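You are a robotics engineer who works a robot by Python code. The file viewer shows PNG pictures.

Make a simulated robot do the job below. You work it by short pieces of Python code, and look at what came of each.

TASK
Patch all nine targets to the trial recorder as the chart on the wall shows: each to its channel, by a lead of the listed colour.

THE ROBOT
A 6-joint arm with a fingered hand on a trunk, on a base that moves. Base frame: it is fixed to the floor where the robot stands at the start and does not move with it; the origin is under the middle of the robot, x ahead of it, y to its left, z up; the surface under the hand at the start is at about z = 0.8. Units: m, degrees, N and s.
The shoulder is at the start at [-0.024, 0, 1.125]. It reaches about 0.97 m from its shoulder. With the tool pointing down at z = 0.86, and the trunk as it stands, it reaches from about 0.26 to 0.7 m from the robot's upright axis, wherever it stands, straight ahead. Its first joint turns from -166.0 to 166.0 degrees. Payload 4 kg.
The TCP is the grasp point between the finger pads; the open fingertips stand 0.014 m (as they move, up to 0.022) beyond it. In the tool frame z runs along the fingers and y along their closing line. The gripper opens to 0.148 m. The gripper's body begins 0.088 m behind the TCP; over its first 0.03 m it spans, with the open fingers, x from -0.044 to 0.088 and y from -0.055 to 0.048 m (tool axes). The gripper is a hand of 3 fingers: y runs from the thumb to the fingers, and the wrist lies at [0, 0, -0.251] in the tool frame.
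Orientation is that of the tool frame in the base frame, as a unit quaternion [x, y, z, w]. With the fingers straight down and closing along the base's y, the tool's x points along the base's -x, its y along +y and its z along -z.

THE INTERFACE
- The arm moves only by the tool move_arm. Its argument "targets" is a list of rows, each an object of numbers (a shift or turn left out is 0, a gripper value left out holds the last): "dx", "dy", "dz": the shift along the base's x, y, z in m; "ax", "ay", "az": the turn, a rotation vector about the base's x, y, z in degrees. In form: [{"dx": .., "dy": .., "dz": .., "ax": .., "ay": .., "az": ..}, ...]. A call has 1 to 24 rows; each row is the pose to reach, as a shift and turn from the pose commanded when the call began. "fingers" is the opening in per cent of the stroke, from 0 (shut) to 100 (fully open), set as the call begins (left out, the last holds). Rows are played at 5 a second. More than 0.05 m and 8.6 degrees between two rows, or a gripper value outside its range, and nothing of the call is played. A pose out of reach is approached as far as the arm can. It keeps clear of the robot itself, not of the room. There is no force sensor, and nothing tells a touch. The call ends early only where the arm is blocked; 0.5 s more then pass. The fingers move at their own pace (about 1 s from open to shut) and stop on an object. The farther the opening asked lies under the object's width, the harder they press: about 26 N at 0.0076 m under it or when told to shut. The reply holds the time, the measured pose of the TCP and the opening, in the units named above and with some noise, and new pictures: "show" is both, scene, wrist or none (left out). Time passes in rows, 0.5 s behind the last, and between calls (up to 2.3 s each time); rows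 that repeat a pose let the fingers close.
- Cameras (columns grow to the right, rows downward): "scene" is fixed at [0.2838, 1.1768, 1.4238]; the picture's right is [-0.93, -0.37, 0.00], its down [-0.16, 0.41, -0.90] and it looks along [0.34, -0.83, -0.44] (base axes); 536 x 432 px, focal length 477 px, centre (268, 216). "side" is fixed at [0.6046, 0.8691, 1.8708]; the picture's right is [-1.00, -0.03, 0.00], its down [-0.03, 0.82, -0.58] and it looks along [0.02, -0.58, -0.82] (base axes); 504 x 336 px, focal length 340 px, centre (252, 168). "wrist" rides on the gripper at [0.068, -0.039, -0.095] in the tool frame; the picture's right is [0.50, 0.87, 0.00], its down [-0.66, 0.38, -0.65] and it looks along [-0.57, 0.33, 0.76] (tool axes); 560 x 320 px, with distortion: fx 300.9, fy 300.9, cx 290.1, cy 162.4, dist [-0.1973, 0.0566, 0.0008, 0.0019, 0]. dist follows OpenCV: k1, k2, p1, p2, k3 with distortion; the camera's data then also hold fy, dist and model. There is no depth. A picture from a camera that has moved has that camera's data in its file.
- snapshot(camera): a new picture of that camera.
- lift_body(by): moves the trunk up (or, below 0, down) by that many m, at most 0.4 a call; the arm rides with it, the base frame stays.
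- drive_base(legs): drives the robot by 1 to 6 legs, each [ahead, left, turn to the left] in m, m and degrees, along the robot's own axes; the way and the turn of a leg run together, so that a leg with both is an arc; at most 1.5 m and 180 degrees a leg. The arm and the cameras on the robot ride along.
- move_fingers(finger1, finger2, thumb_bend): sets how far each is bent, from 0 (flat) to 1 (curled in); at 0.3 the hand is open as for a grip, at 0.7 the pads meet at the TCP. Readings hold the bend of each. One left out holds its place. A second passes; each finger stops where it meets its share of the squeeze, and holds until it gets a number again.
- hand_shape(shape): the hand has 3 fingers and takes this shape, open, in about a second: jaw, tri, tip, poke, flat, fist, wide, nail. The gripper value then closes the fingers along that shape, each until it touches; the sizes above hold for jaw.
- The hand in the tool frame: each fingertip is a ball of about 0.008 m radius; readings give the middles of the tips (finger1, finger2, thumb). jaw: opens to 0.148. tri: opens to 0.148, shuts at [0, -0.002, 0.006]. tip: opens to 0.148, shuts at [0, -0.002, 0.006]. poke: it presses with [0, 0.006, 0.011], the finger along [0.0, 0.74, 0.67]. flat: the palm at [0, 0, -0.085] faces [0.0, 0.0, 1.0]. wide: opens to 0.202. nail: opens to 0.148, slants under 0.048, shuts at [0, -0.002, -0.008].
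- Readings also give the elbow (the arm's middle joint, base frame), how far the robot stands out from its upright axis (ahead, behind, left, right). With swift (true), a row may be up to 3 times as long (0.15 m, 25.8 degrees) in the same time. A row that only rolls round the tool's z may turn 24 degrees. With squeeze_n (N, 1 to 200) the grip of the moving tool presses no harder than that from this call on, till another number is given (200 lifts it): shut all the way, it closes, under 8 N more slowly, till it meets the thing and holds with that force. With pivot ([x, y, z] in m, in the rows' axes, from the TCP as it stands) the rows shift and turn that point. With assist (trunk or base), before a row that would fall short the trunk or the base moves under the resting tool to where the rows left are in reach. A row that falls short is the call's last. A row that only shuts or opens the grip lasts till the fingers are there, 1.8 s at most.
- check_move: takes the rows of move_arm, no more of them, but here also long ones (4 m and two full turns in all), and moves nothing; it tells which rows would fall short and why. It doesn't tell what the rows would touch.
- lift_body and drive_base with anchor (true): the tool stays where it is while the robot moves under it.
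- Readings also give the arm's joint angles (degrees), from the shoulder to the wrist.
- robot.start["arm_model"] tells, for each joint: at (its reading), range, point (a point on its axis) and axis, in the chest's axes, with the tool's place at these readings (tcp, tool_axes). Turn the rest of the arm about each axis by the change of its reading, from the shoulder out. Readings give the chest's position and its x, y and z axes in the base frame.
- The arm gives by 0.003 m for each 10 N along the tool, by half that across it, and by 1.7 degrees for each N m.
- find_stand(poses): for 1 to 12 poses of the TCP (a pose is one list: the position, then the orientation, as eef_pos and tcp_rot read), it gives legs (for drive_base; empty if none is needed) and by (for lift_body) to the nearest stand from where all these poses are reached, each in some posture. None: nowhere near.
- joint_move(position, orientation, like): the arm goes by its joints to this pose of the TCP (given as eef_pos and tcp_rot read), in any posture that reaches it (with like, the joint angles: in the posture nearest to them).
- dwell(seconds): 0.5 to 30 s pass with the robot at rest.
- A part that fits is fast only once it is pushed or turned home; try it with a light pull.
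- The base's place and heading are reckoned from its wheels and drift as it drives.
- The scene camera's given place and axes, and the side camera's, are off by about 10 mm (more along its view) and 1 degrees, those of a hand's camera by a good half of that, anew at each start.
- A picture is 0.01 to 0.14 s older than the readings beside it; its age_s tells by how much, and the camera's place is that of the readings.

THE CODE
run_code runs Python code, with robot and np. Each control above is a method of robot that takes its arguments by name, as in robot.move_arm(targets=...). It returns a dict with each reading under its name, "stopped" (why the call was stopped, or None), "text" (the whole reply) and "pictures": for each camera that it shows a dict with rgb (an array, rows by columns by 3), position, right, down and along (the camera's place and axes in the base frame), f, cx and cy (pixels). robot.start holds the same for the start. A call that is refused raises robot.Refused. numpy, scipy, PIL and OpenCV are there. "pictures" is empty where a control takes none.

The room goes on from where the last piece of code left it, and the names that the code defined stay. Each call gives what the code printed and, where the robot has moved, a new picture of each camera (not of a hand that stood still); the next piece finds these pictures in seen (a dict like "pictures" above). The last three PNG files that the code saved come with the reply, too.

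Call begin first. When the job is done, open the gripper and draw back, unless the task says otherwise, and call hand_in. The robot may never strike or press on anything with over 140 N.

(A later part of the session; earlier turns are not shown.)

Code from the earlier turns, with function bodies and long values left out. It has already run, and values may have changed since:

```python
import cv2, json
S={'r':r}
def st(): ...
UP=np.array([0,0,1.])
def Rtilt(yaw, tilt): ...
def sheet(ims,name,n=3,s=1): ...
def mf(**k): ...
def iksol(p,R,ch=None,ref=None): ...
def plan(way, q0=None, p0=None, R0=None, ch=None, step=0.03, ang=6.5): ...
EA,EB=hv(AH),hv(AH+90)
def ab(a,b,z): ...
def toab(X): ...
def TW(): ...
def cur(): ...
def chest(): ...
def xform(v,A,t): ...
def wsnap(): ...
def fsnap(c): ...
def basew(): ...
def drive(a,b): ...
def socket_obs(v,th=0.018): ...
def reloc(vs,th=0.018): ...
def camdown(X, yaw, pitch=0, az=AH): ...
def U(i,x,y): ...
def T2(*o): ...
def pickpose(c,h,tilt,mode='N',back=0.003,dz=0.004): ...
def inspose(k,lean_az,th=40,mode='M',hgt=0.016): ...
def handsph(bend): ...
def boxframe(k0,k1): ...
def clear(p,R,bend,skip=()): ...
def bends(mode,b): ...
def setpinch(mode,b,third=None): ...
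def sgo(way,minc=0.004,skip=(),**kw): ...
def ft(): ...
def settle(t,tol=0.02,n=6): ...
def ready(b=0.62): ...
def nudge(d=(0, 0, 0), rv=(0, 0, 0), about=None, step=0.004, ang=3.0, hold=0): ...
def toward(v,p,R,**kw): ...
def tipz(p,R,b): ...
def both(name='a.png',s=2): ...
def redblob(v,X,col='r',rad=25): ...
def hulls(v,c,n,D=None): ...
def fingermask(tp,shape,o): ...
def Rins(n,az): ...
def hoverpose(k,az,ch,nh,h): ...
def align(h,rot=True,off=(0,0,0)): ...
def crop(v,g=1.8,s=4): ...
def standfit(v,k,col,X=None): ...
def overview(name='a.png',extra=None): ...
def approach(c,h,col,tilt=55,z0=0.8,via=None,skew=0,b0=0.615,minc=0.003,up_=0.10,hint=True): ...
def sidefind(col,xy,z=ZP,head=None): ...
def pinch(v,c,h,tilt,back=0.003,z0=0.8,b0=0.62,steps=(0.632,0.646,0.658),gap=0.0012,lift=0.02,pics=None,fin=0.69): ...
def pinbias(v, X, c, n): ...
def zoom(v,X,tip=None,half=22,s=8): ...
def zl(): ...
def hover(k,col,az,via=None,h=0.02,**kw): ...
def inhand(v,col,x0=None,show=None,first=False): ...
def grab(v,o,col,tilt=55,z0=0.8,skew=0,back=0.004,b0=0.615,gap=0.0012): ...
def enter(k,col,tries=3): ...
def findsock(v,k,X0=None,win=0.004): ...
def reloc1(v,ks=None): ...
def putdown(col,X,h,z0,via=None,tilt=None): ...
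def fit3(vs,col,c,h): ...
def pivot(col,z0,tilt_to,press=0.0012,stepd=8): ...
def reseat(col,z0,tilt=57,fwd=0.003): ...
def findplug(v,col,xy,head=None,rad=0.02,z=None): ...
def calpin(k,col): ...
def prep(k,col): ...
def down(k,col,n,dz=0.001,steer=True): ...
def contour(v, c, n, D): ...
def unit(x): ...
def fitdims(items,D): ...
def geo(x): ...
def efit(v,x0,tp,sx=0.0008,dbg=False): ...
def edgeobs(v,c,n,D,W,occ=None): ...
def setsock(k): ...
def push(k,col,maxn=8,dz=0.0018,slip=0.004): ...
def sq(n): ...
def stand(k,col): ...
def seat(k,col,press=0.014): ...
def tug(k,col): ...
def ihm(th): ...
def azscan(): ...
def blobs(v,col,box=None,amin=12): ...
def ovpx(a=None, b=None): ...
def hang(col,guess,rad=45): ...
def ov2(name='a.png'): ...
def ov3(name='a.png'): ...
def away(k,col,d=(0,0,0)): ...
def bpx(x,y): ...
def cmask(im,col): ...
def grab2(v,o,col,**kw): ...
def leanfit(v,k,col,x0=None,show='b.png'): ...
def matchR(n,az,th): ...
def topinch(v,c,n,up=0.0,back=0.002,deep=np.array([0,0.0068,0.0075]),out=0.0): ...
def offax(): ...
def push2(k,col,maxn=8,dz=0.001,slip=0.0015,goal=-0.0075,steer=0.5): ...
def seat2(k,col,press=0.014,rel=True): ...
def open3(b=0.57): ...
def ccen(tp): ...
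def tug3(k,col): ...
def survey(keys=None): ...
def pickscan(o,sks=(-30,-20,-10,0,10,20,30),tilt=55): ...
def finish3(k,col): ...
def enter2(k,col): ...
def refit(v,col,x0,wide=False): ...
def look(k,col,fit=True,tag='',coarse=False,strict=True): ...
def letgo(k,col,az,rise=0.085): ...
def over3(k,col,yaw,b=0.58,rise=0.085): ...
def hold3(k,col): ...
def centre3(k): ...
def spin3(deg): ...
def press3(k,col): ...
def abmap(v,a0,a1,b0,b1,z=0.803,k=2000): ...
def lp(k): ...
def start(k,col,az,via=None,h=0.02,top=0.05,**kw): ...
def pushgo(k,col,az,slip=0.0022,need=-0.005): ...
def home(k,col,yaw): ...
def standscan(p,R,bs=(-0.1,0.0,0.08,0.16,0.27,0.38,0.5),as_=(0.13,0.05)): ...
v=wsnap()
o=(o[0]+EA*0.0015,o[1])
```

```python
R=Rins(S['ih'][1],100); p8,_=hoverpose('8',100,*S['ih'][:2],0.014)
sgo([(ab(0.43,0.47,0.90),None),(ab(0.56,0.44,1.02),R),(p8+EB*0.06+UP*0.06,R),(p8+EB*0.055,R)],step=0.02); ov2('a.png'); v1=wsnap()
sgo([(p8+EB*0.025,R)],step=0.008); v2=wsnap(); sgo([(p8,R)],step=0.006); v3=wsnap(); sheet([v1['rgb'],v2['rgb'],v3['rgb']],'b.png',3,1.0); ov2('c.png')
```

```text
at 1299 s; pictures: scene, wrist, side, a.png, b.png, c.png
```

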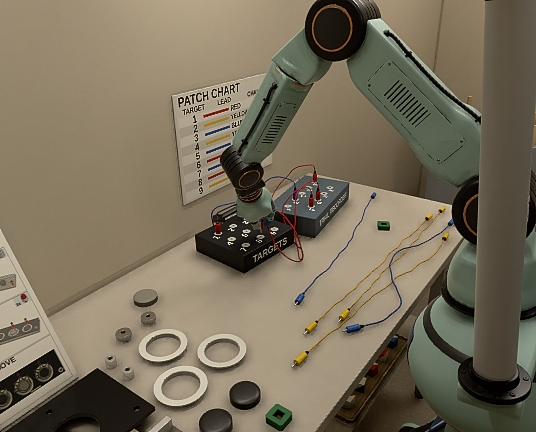

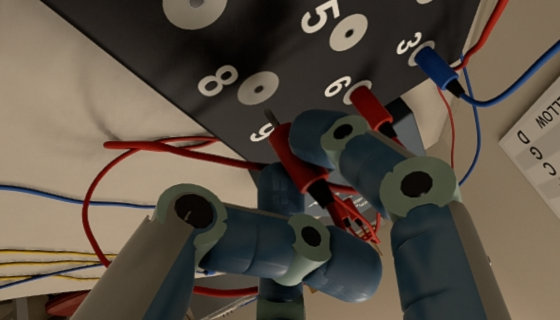

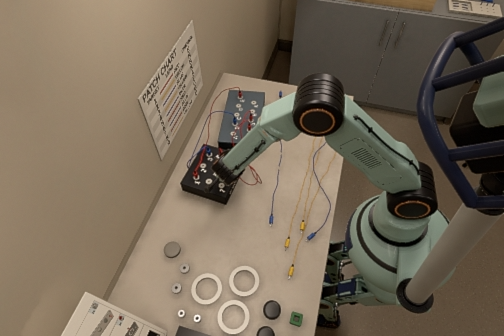

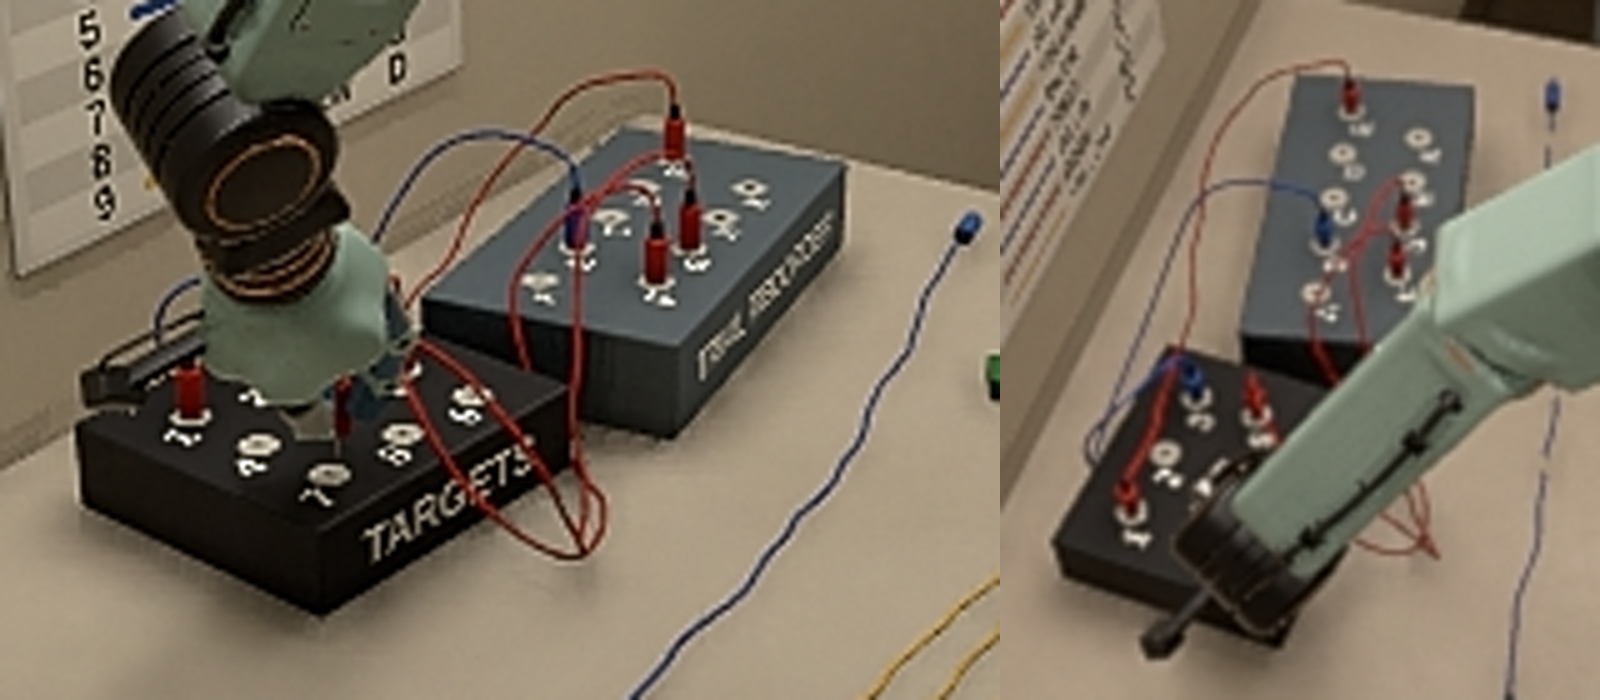

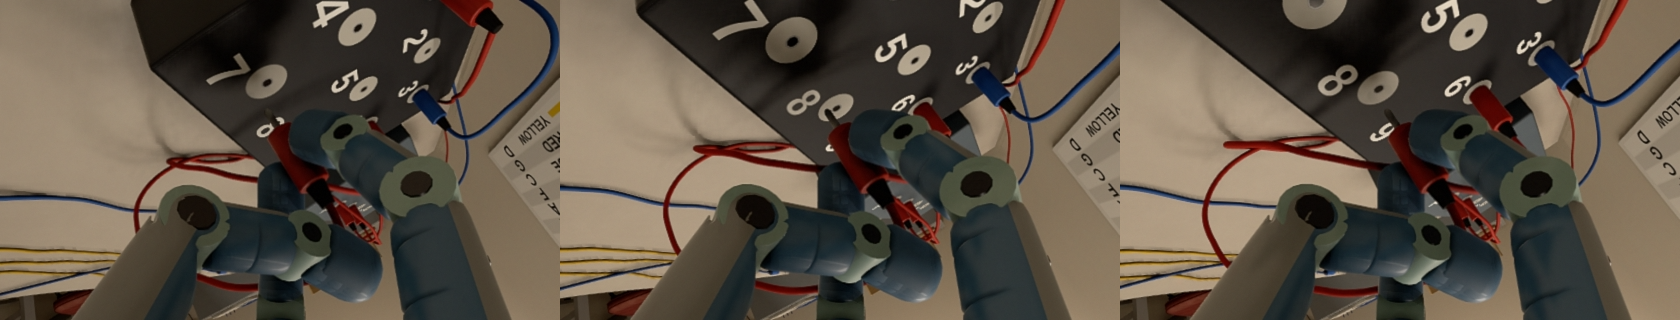

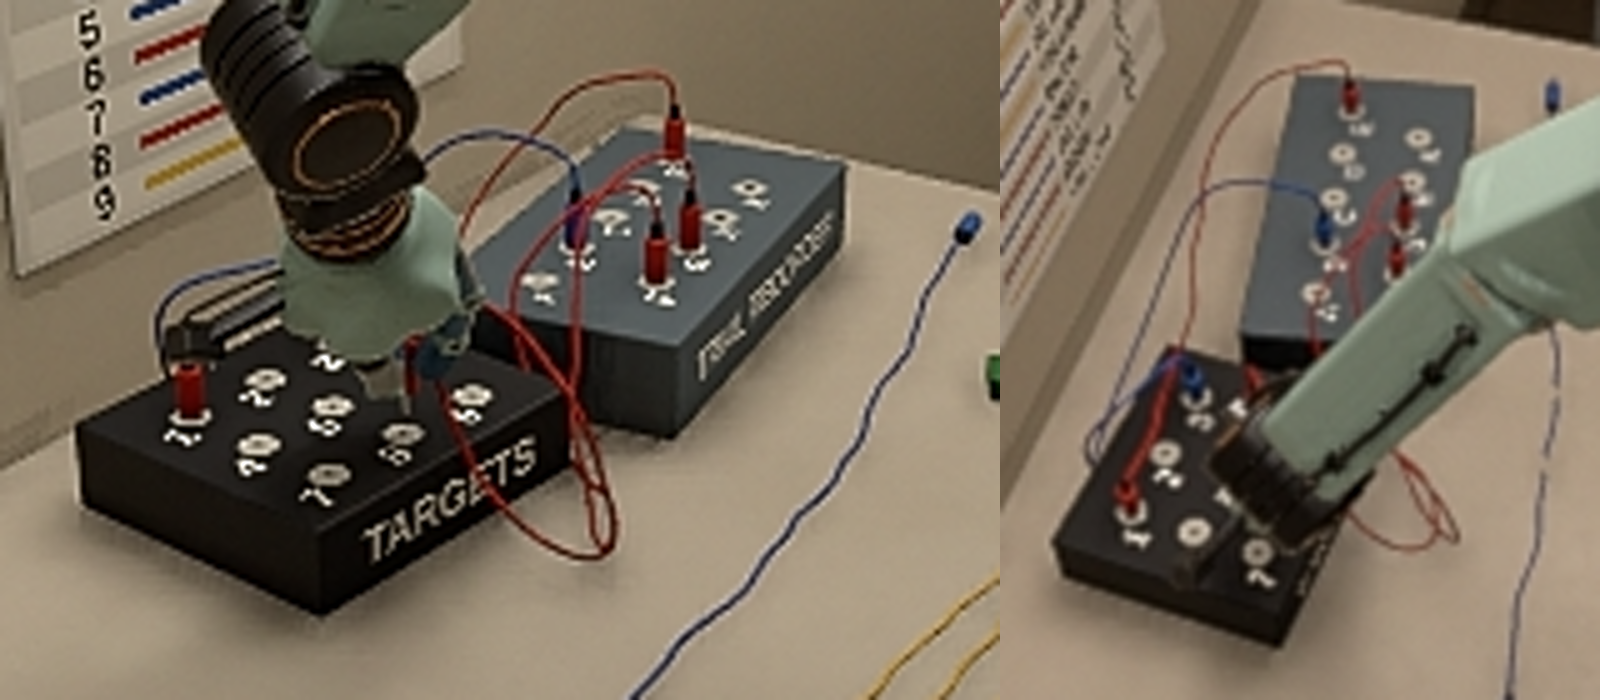

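```python
start('8','r',100,h=0.014,top=0); enter2('8','r')
```

```text
insert clearance {'tbox': 0.015}
pos [0.7173, 0.1851, 0.8996] q [-5.5, 33.6, 0.0, 107.6, -64.8, 37.8, 118.4] w 0.037 [0.66, 0.65, 1.0] [[0.0112, 0.0061, 0.008], [-0.0125, 0.0072, 0.0095], [-0.0004, 0.0274, -0.0378]] base [0.2359, 0.393, -14.8] t 1299.6
reloc 2 [ 0.1 -0.4  0. ]
hover far 1.5 side -1.8 h 11.7 | tilt [-1.6  2.6] ih [ 0.3  8.1 12.6] [37.8  3.8] 38 / 44 disc 72
(np.float64(3.5), np.float64(2.2), np.float64(23.8))
13mm far 2.0 side 0.1 h 13.8 | tilt [-2.7  0.3] ih [ 0.5  8.  12.2] [35.9  2. ] 37 / 43 disc 72
8mm far -0.2 side -0.2 h 7.7 | tilt [0.7 1.8] ih [ 0.5  8.1 12.3] [37.  3.] 42 / 43 disc 72
3mm far -0.6 side -0.2 h 3.3 | tilt [0.7 1.4] ih [ 0.5  8.1 12.2] [37.1  2.9] 41 / 43 disc 69
down far 0.2 side 0.4 h 2.3 | tilt [0.8 1.5] ih [ 0.6  8.2 12.2] [37.2  2.9] 42 / 43 disc 67
down far -1.6 side -0.1 h 1.7 | tilt [1.3 3. ] ih [ 0.6  8.2 12.1] [38.5  3.8] 42 / 43 disc 67
down far 0.1 side -0.2 h 0.5 | tilt [1.5 3.3] ih [ 0.7  8.2 12. ] [38.9  4.2] 41 / 43 disc 68
down far 1.6 side -0.2 h -0.9 | tilt [0.5 0.9] ih [ 0.4  8.3 12.5] [36.8  2.6] 42 / 43 disc 67
down far 0.9 side -0.3 h -1.5 | tilt [0.5 1. ] ih [ 0.5  8.3 12.4] [36.9  2.5] 43 / 43 disc 67
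(np.float64(3.5), np.float64(2.0), np.float64(23.8))
at 1305 s; pictures: scene, wrist, side, b.png, a.png
```

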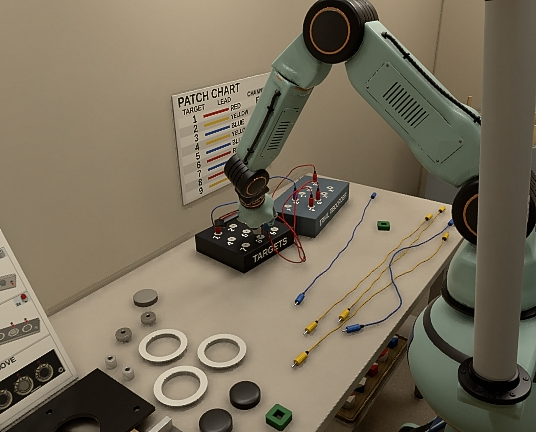

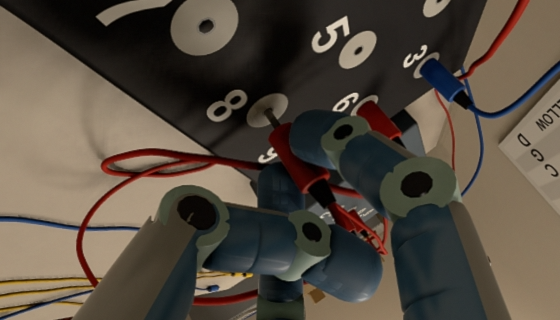

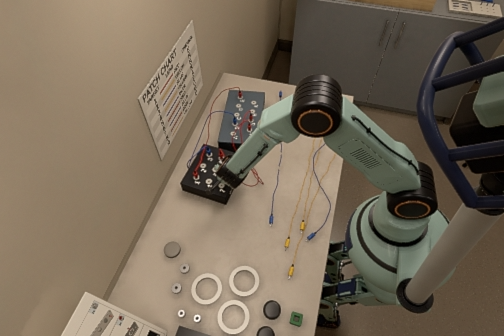

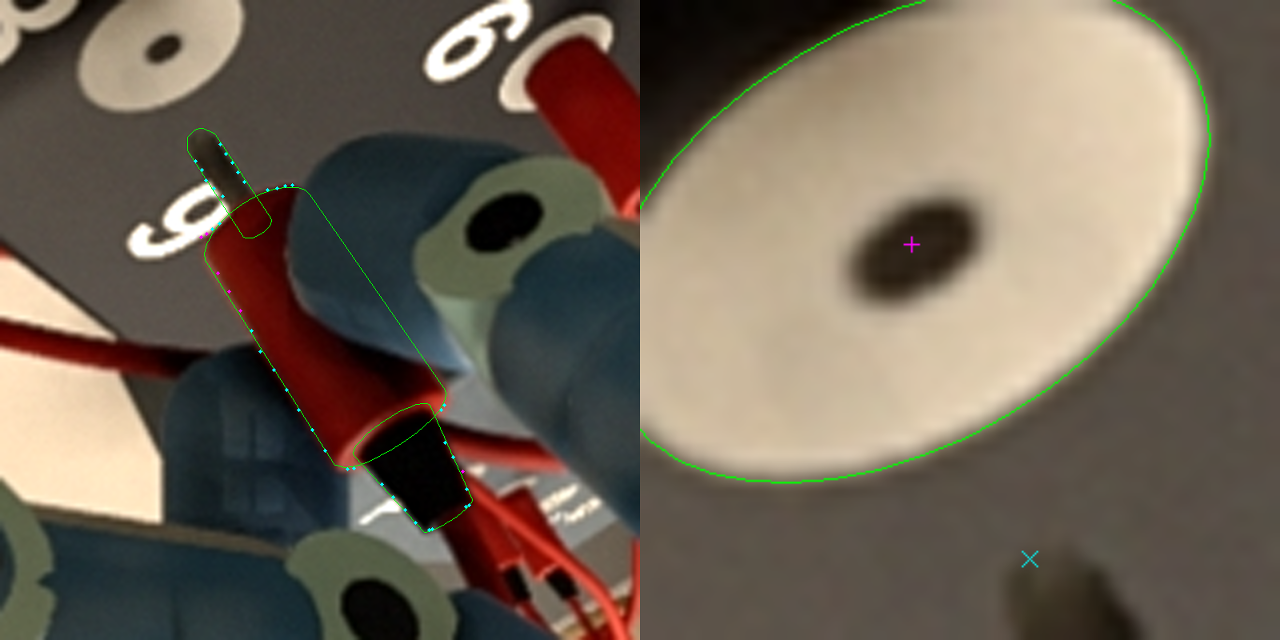

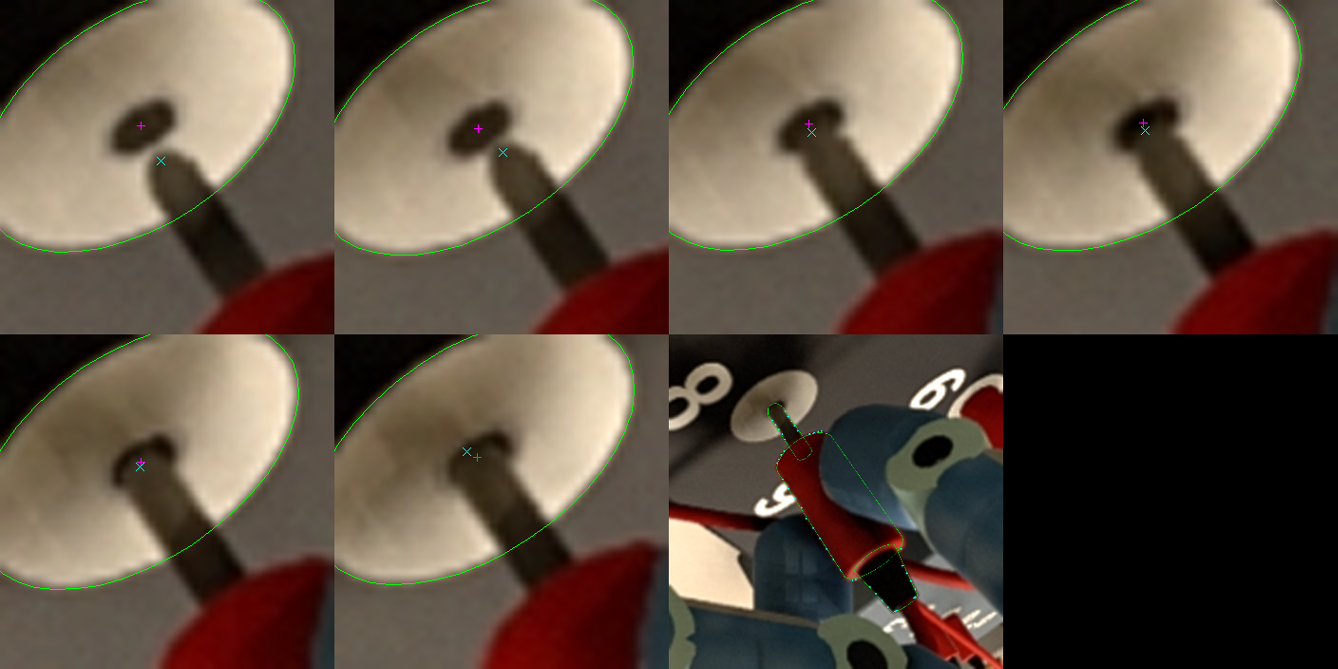

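```python
def sink(k,col,az):
    ims=[]
    for i in range(3):
        if S['L']['h']<-0.0027 and S['L']['lat']<0.0015: break
        ims+=down(k,col,1)
    if S['L']['h']<-0.0025 and np.abs(S['L']['n'][:2]).max()<0.08: return pushgo(k,col,az)
    sheet(ims+[cv2.resize(S['dbg'],(352,352))],'a.png',4,0.9); print('not in'); return False
sink('8','r',100)
```

```text
down far 0.8 side -0.3 h -1.4 | tilt [0.5 1.1] ih [ 0.5  8.3 12.5] [36.9  2.6] 43 / 43 disc 66
down far 0.6 side 0.1 h -2.5 | tilt [-0.4  1.5] ih [ 0.4  8.5 12.4] [37.6  1.9] 42 / 42 disc 65
down far 1.0 side 0.1 h -2.9 | tilt [-0.2  1.3] ih [ 0.5  8.4 12.1] [37.4  2. ] 42 / 42 disc 67
push far 1.2 side 0.1 h -3.5 | tilt [ 0.6 -0.8] ih [ 0.5  8.8 12. ] [35.2  2.2] 41 / 42 disc 60
    hand down 0.6 of 1.0; off/along/sep 3.6 2.3 24.4
push far 1.1 side 0.2 h -4.6 | tilt [-0.8  0.3] ih [ 0.6  9.  11.8] [36.5  1.2] 39 / 41 disc 56
    hand down 2.5 of 2.0; off/along/sep 3.7 1.9 24.4
push far 0.8 side 0.2 h -4.9 | tilt [-0.3 -0.5] ih [ 0.7  9.2 11.4] [35.8  1.4] 39 / 41 disc 54
    hand down 2.9 of 3.0; off/along/sep 3.7 1.5 24.4
push far 0.4 side 0.2 h -6.2 | tilt [ 0.4 -0.1] ih [ 0.5  9.3 11.8] [35.9  2.3] 39 / 41 disc 48
    hand down 4.6 of 4.0; off/along/sep 3.9 1.8 24.4
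lean 9.1 toward az -127 depth 6.7
at 1316 s; pictures: scene, wrist, side, a.png, b.png, c.png
```

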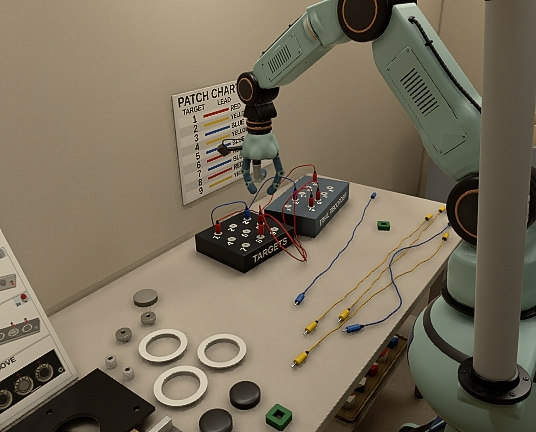

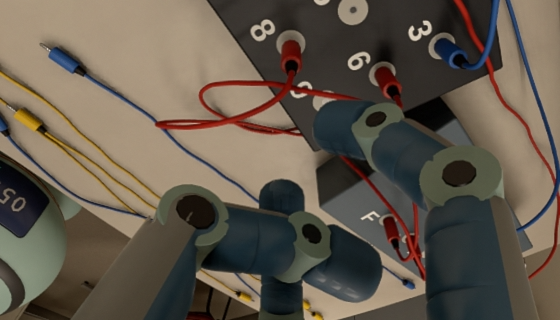

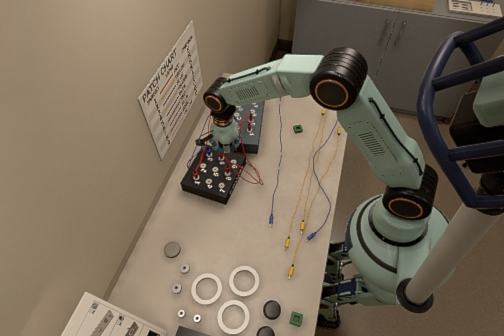

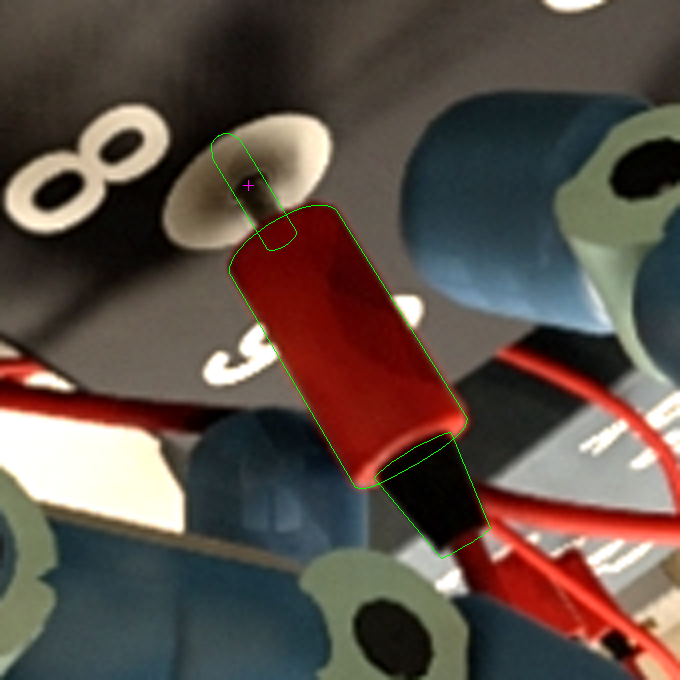

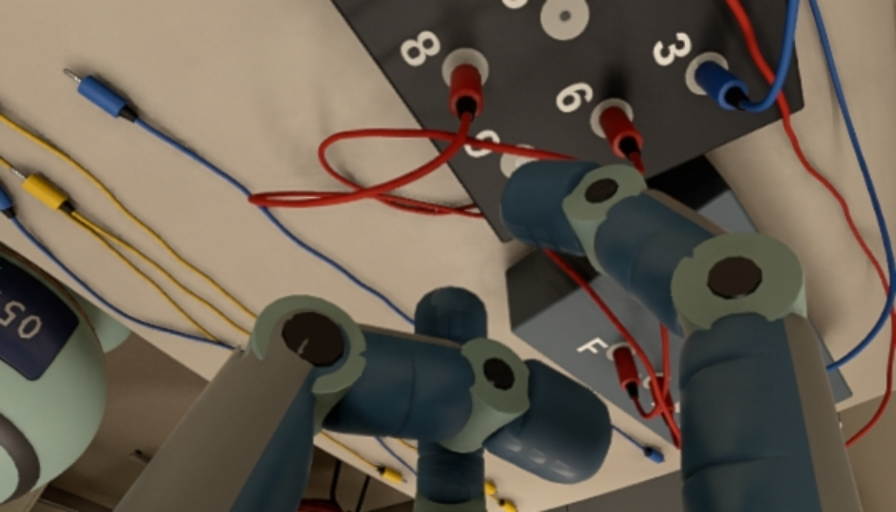

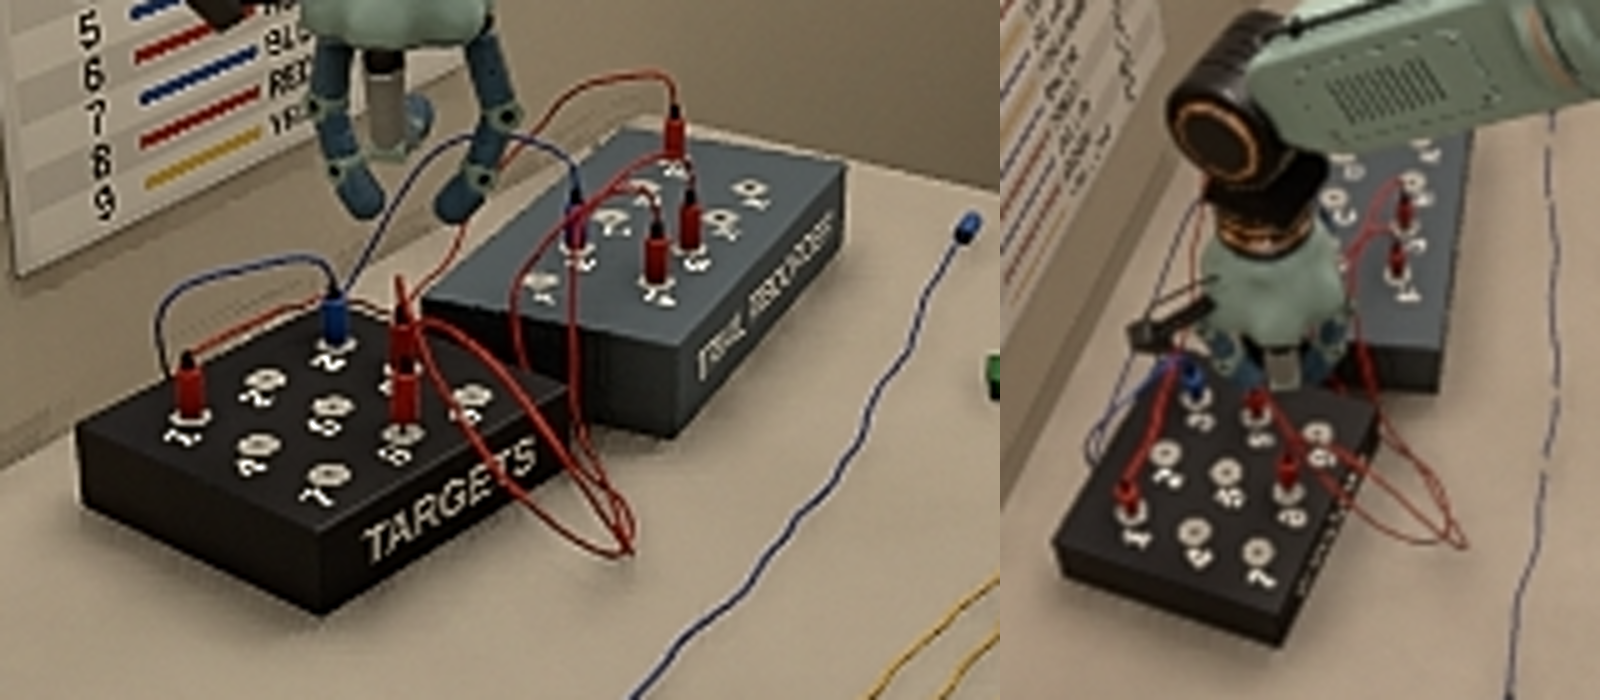

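```python
def home(k,col,yaw,b=0.58):
    over3(k,col,yaw,b); v,c,n,x,X=S['lf']
    if -n[2]<np.cos(np.radians(20)) or not 2<x[2]<11: print('check'); return
    hold3(k,col); finish3(k,col)
home('8','r',152,0.60)
```

```text
{'6': 0.0241}
reloc 3 [-0.8 -0.4  0. ]
lean 7.3 toward az -98 depth 7.7
[0.67, 0.66, 0.7] [[0.0095, 0.0066, 0.0081], [-0.011, 0.0078, 0.0075], [-0.0003, -0.008, 0.0068]]
hold at [ 2.5 -7.7 40.3]
moved [1.9, 3.2, 5.7, 7.4, 9.2, 10.2] tips end at 30.0
[0.7, 0.65, 0.7] [[0.0064, 0.0033, 0.0058], [-0.013, 0.0082, 0.0083], [-0.0004, -0.0083, 0.0053]]
gap 0.00075
[0.66, 0.66, 0.64] [[0.0143, 0.0072, 0.006], [-0.0148, 0.0079, 0.0063], [0.0002, -0.0195, 0.0061]]
[0.67, 0.66, 0.66] [[0.0119, 0.0065, 0.0059], [-0.0148, 0.0079, 0.0063], [0.0001, -0.0173, 0.0064]]
gap after pull 0.00025
placed {'1': 'r', 'E': 'r', 'B': 'b', '3': 'b', 'F': 'r', '6': 'r', 'G': 'r', '8': 'r'}
at 1354 s; pictures: scene, wrist, side, b.png, a.png, c.png
```

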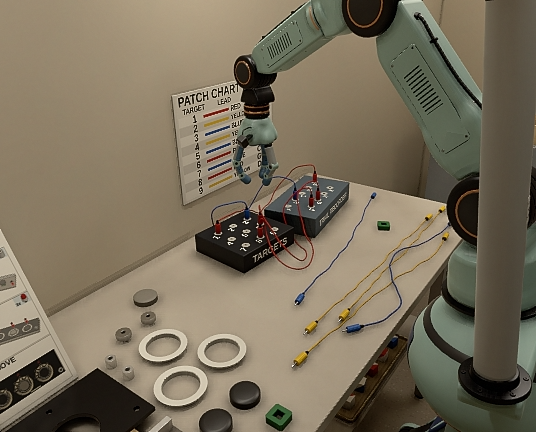

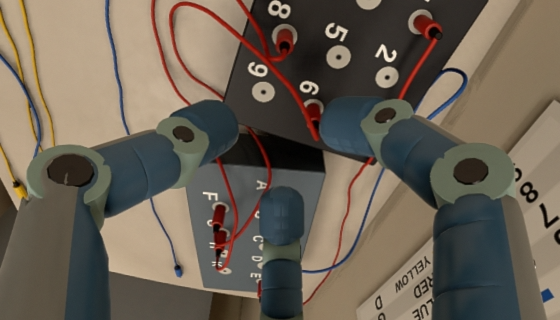

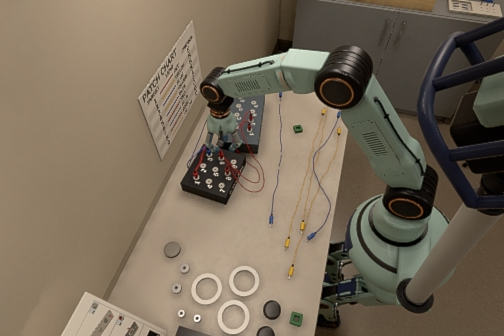

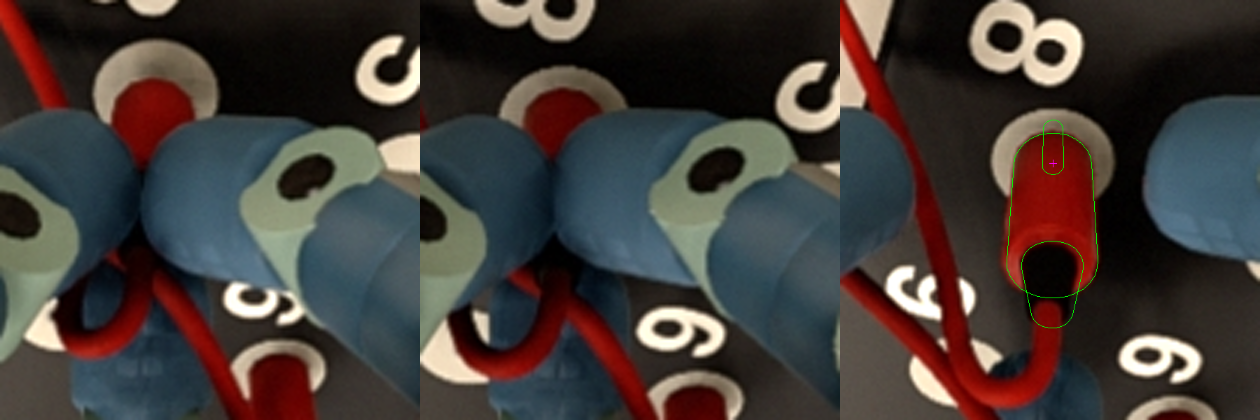

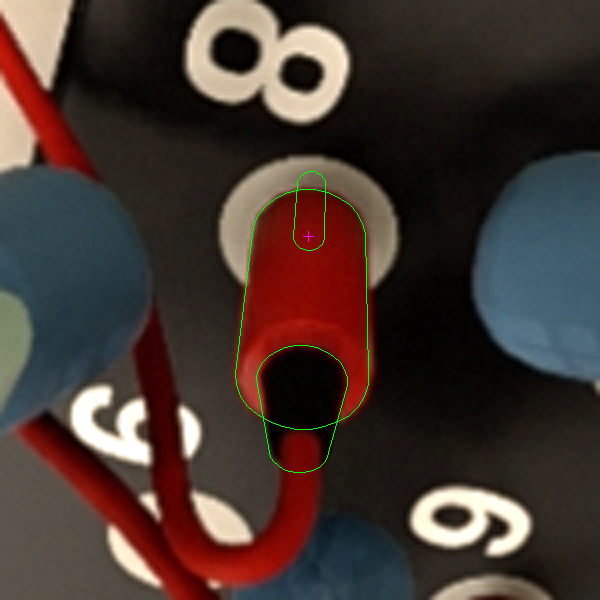

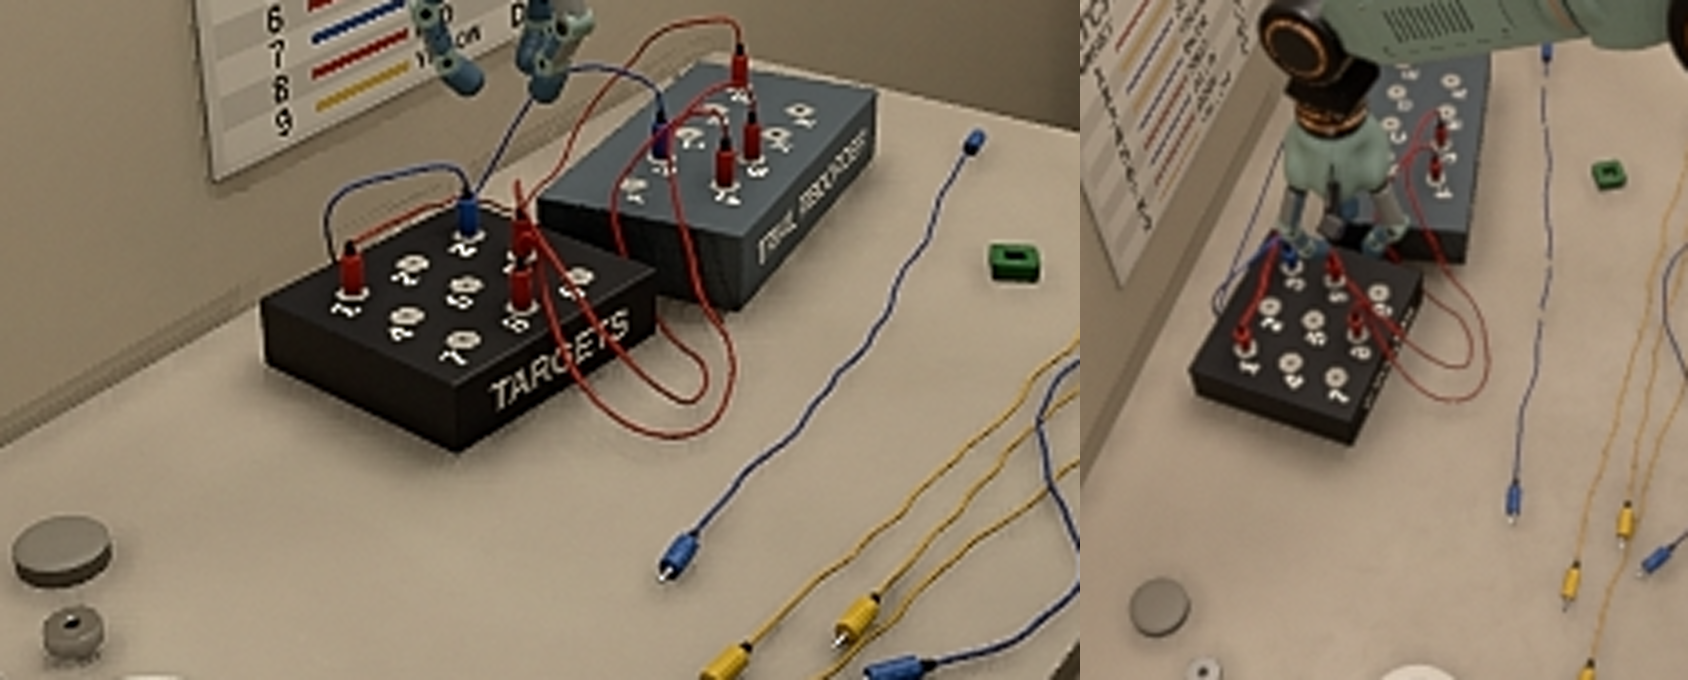

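```python
sgo([(ab(0.60,0.36,1.10),None)],step=0.04); ready(0.615); drive(0.13,0.22)
sgo([(ab(0.60,0.05,1.06),Rtilt(230,0))],step=0.04,ang=8); v=wsnap(); reloc1(v); reloc1(wsnap())
o=lp('b1R'); pickscan(o,(-10,0,10))
v,o=approach(o[0],o[1],'b',via=[(ab(0.55,-0.08,1.03),Rtilt(-95,35))],skew=3)
```

```text
drive [[0.0014724905201372355, -0.21922114859806197, 0]] None (array([0.1347, 0.2196]), np.float64(-14.442448612459653))
reloc 6 [-0.8  0.8  0. ]
reloc 6 [0. 0. 0.]
-10 [ 21.  53. 101. -97.  47. -23.] True {'rbox': 0.009}
0 [  23.   51.  108. -114.   45.  -15.] True {'rbox': 0.0138}
10 [  26.   50.  113. -132.   45.   -7.] True {'rbox': 0.0222}
pos [0.5117, -0.3016, 0.832] q [23.5, 49.1, 0.0, 109.7, -118.1, 44.8, -13.8] w 0.0369 [0.61, 0.61, 1.0] [[0.0223, 0.0117, 0.0059], [-0.021, 0.0114, 0.006], [0.0002, 0.0294, -0.0396]] base [0.1858, 0.1791, -14.7] t 1370.3
plug (array([ 0.5113, -0.3015,  0.806 ]), np.float64(-94.95947722684967)) {'table': -0.0021, 'rbox': 0.015}
at 1370 s; pictures: scene, wrist, side, b.png
```

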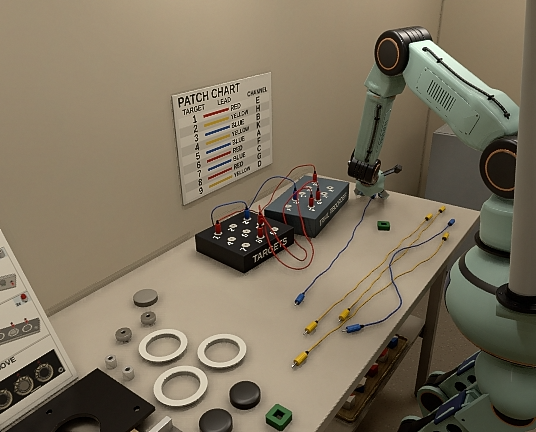

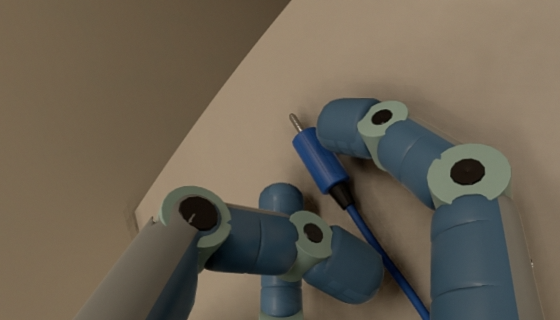

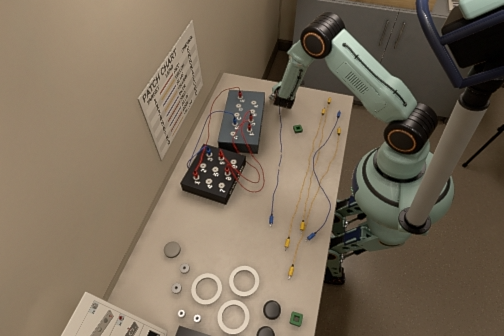

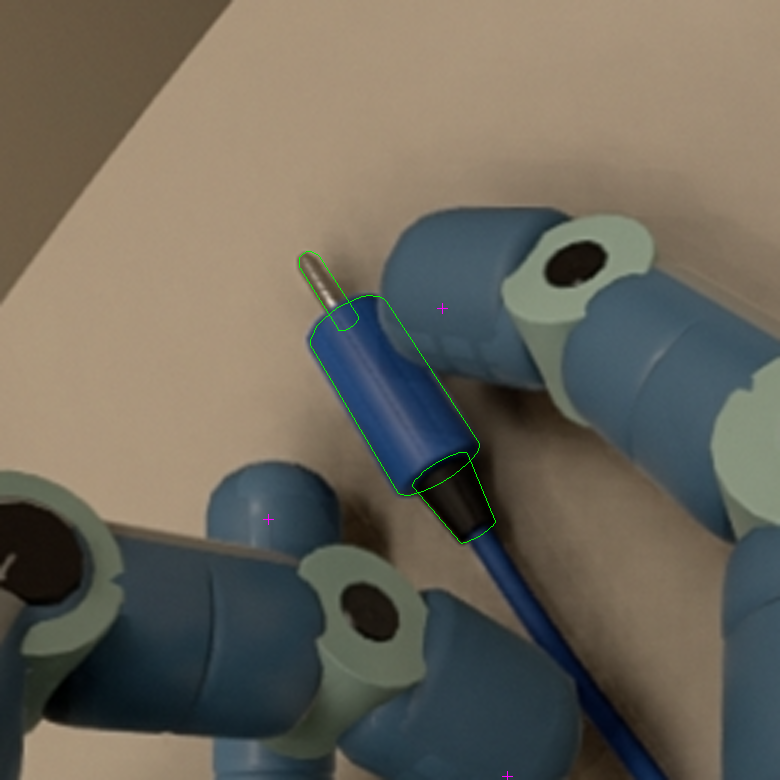

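```python
import inspect
ok=grab2(v,o,'b',skew=3,back=0.002,gap=0.0007); print(offax())
```

```text
[[ 22.3  11.7   5.9 -21.   11.4   6. ]
 [ 18.1  11.3   6.  -18.9   9.8   5.7]
 [ 15.5   9.    6.  -17.4   9.2   6.4]
 [ 14.3   8.2   4.4 -14.9   8.    5.9]
 [ 12.9   6.5   8.4 -12.2   5.7   7.2]
 [ 12.9   6.5   8.4 -12.1   6.6   7.8]]
in hand [0.0004 0.0076 0.0127] [34.8  3. ] tips along -0.0032 off axis 0.0035 sep 0.025
True [0.0015 0.007  0.0117] [34.6757  1.9098] {'sd': np.float64(0.00028646031746513246), 'n': 44, 'tot': 44}
(np.float64(2.4), np.float64(2.7), np.float64(25.0))
at 1378 s; pictures: scene, wrist, side, a.png, b.png
```

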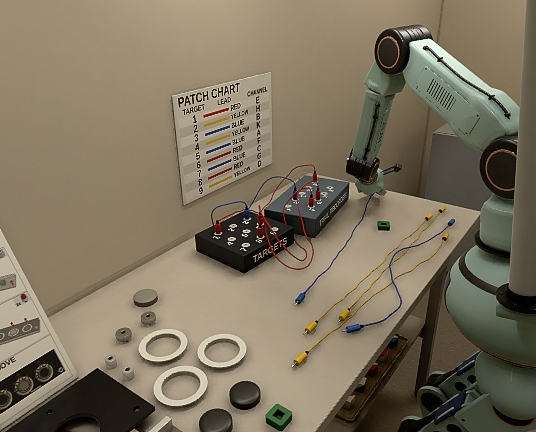

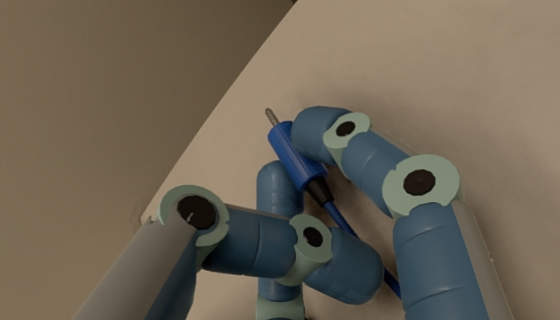

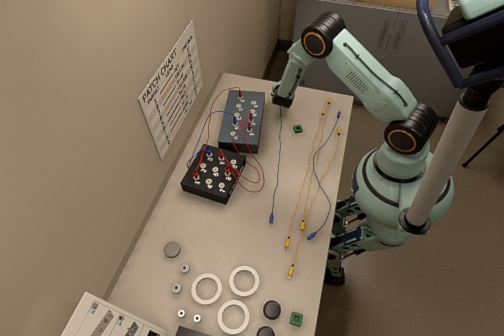

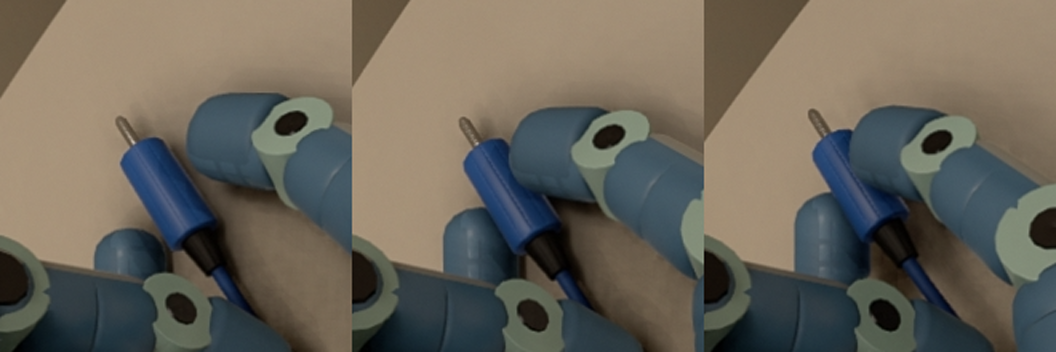

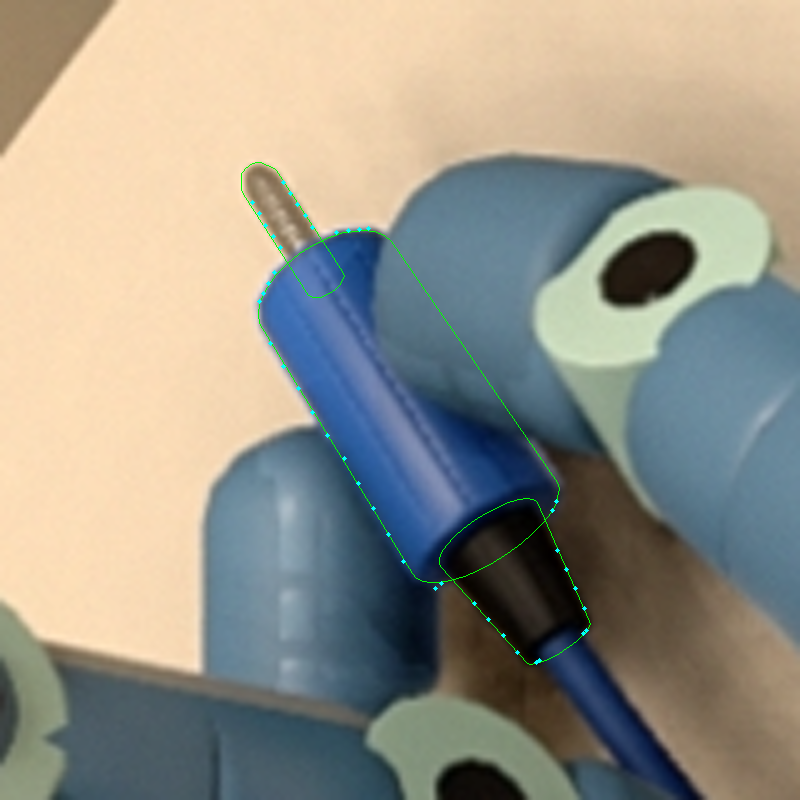

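```python
for az in (45,75,100,120,135,195,228,260,300,315):
    p,R=hoverpose('A',az,*S['ih'][:2],-0.009); q,g=iksol(p,R)
    print(az,g,q.round(0),clear(p,R,S['r']['bend']))
print(toab(cur()[0]))
sgo([(cur()[0]+UP*0.06,None)],step=0.015)
R=Rins(S['ih'][1],228)
sgo([(ab(0.55,-0.05,0.95),None),(ab(0.60,0.08,1.03),R)],step=0.025); st(); ov2('a.png')
```

```text
45 True [ -7.  57.  58. -28.  81. 135.] {'rbox': 0.0154}
75 True [-10.  46.  82. -42.  59. 124.] {'rbox': 0.0154}
100 True [ -9.  39.  99. -59.  42. 120.] {'rbox': 0.0154, 'F': 0.0244, '6': 0.0245}
120 True [ -7.  34. 109. -79.  28. 121.] {'rbox': 0.0154, 'F': 0.0208}
135 True [  -3.   32.  115. -103.   19.  129.] {'rbox': 0.0154, 'B': 0.0222, 'F': 0.0214}
195 True [  16.   34.  111.   87.   26. -129.] {'rbox': 0.0154, 'B': 0.0074, 'F': -0.0032}
228 True [  21.   42.   93.   54.   48. -127.] {'rbox': 0.0154, 'B': 0.0149, 'F': 0.0221, 'G': 0.0183}
260 True [  19.   52.   70.   36.   71. -136.] {'rbox': 0.0154, 'B': -0.0126, 'F': 0.0186, 'G': 0.0199}
300 True [  13.   70.   31.   20.  101. -153.] {'wall': 0.0172, 'rbox': 0.0154, 'B': 0.0192}
315 False [  10.   84.    1.   14.  119. -160.] {'wall': -0.0075, 'rbox': 0.0154, 'B': 0.0116}
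[ 0.5694 -0.1625  0.838 ]
pos [0.6005, -0.0757, 1.0322] q [33.5, 23.2, 0.0, 100.5, 44.8, 63.1, -124.7] w 0.0383 [0.66, 0.66, 1.0] [[0.0124, 0.007, 0.0087], [-0.0121, 0.0066, 0.0078], [0.0002, 0.0294, -0.0396]] base [0.1858, 0.1791, -14.7] t 1386.6
at 1387 s; pictures: scene, wrist, side, a.png
```

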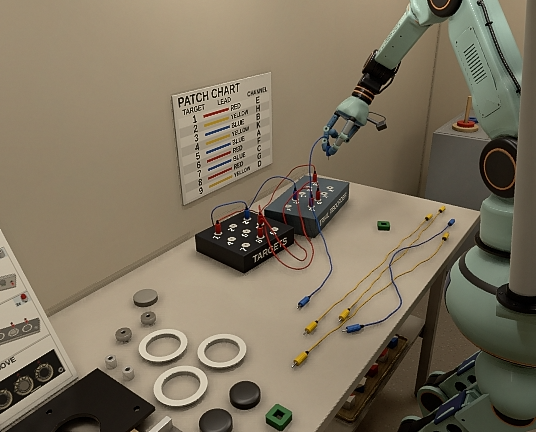

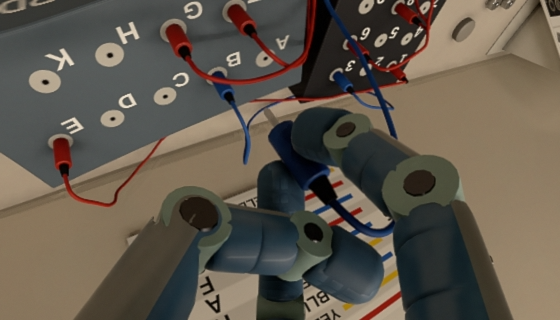

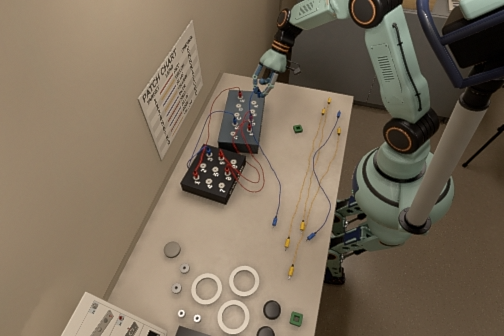

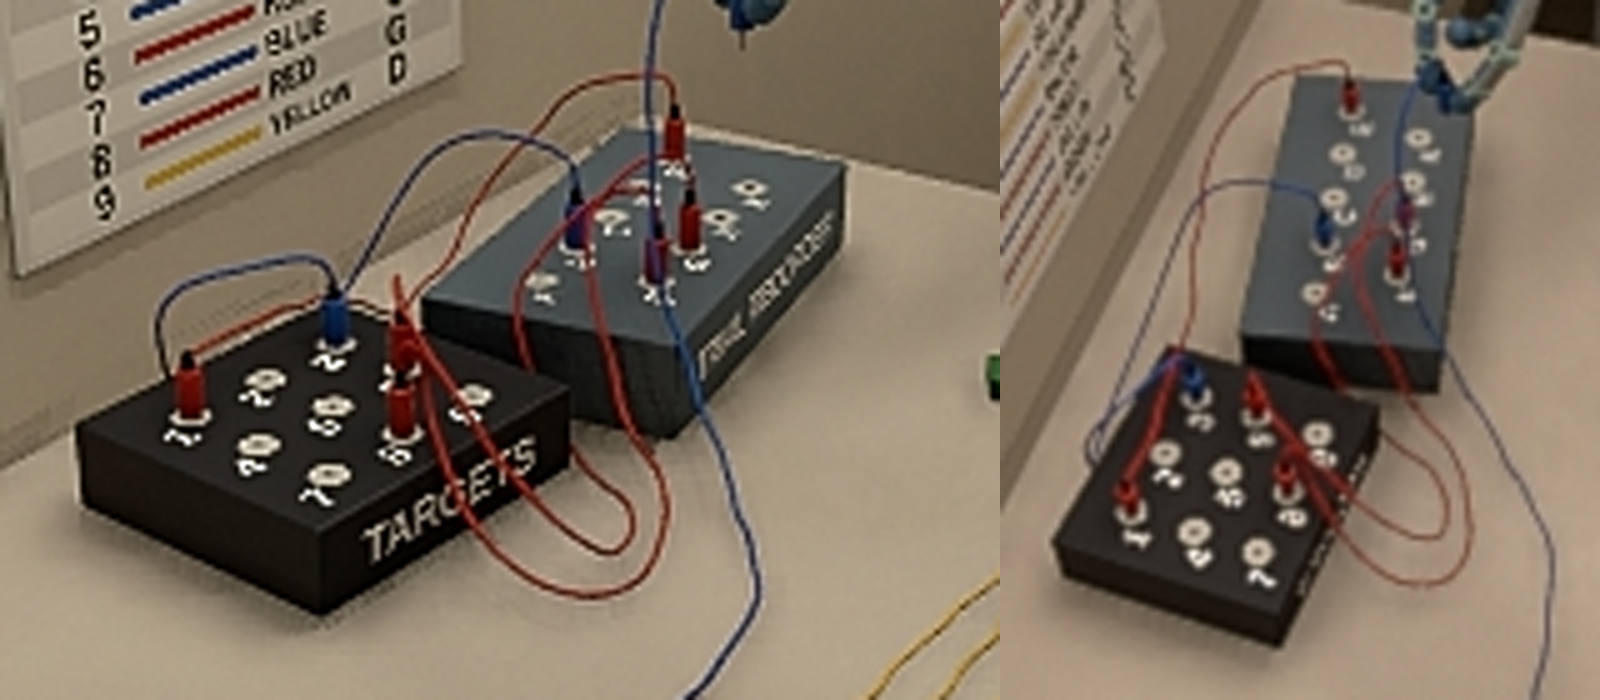

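```python
R=Rins(S['ih'][1],52)
p,_=hoverpose('A',52,*S['ih'][:2],0.02)
way=[(ab(0.60,0.14,1.08),None),(ab(0.63,0.20,1.08),R)]
rows,ok,q=plan(way); print(ok,len(rows),q.round(0))
for p_,R_ in rows[::4]: print(toab(p_).round(3),(R_@S['ih'][1]).round(2))
sgo(way,step=0.025); st(); ov2('a.png')
```

```text
True 39 [-11.  31.  77. -29.  88. 129.]
[0.6   0.099 1.048] [-0.    0.01 -1.  ]
[0.602 0.143 1.08 ] [-0.14  0.07 -0.99]
[0.605 0.15  1.08 ] [-0.38  0.18 -0.91]
[0.608 0.157 1.08 ] [-0.55  0.29 -0.79]
[0.612 0.163 1.08 ] [-0.63  0.39 -0.68]
[0.615 0.17  1.08 ] [-0.62  0.47 -0.62]
[0.618 0.177 1.08 ] [-0.55  0.52 -0.66]
[0.622 0.183 1.08 ] [-0.43  0.49 -0.76]
[0.625 0.19  1.08 ] [-0.27  0.37 -0.89]
[0.628 0.197 1.08 ] [-0.09  0.14 -0.99]
pos [0.6619, 0.0346, 1.0797] q [-11.2, 31.0, 0.0, 75.9, -29.2, 88.0, 128.4] w 0.0381 [0.66, 0.66, 1.0] [[0.0124, 0.007, 0.0087], [-0.0121, 0.0066, 0.0078], [0.0002, 0.0294, -0.0396]] base [0.1858, 0.1791, -14.7] t 1397.9
at 1398 s; pictures: scene, wrist, side, a.png
```

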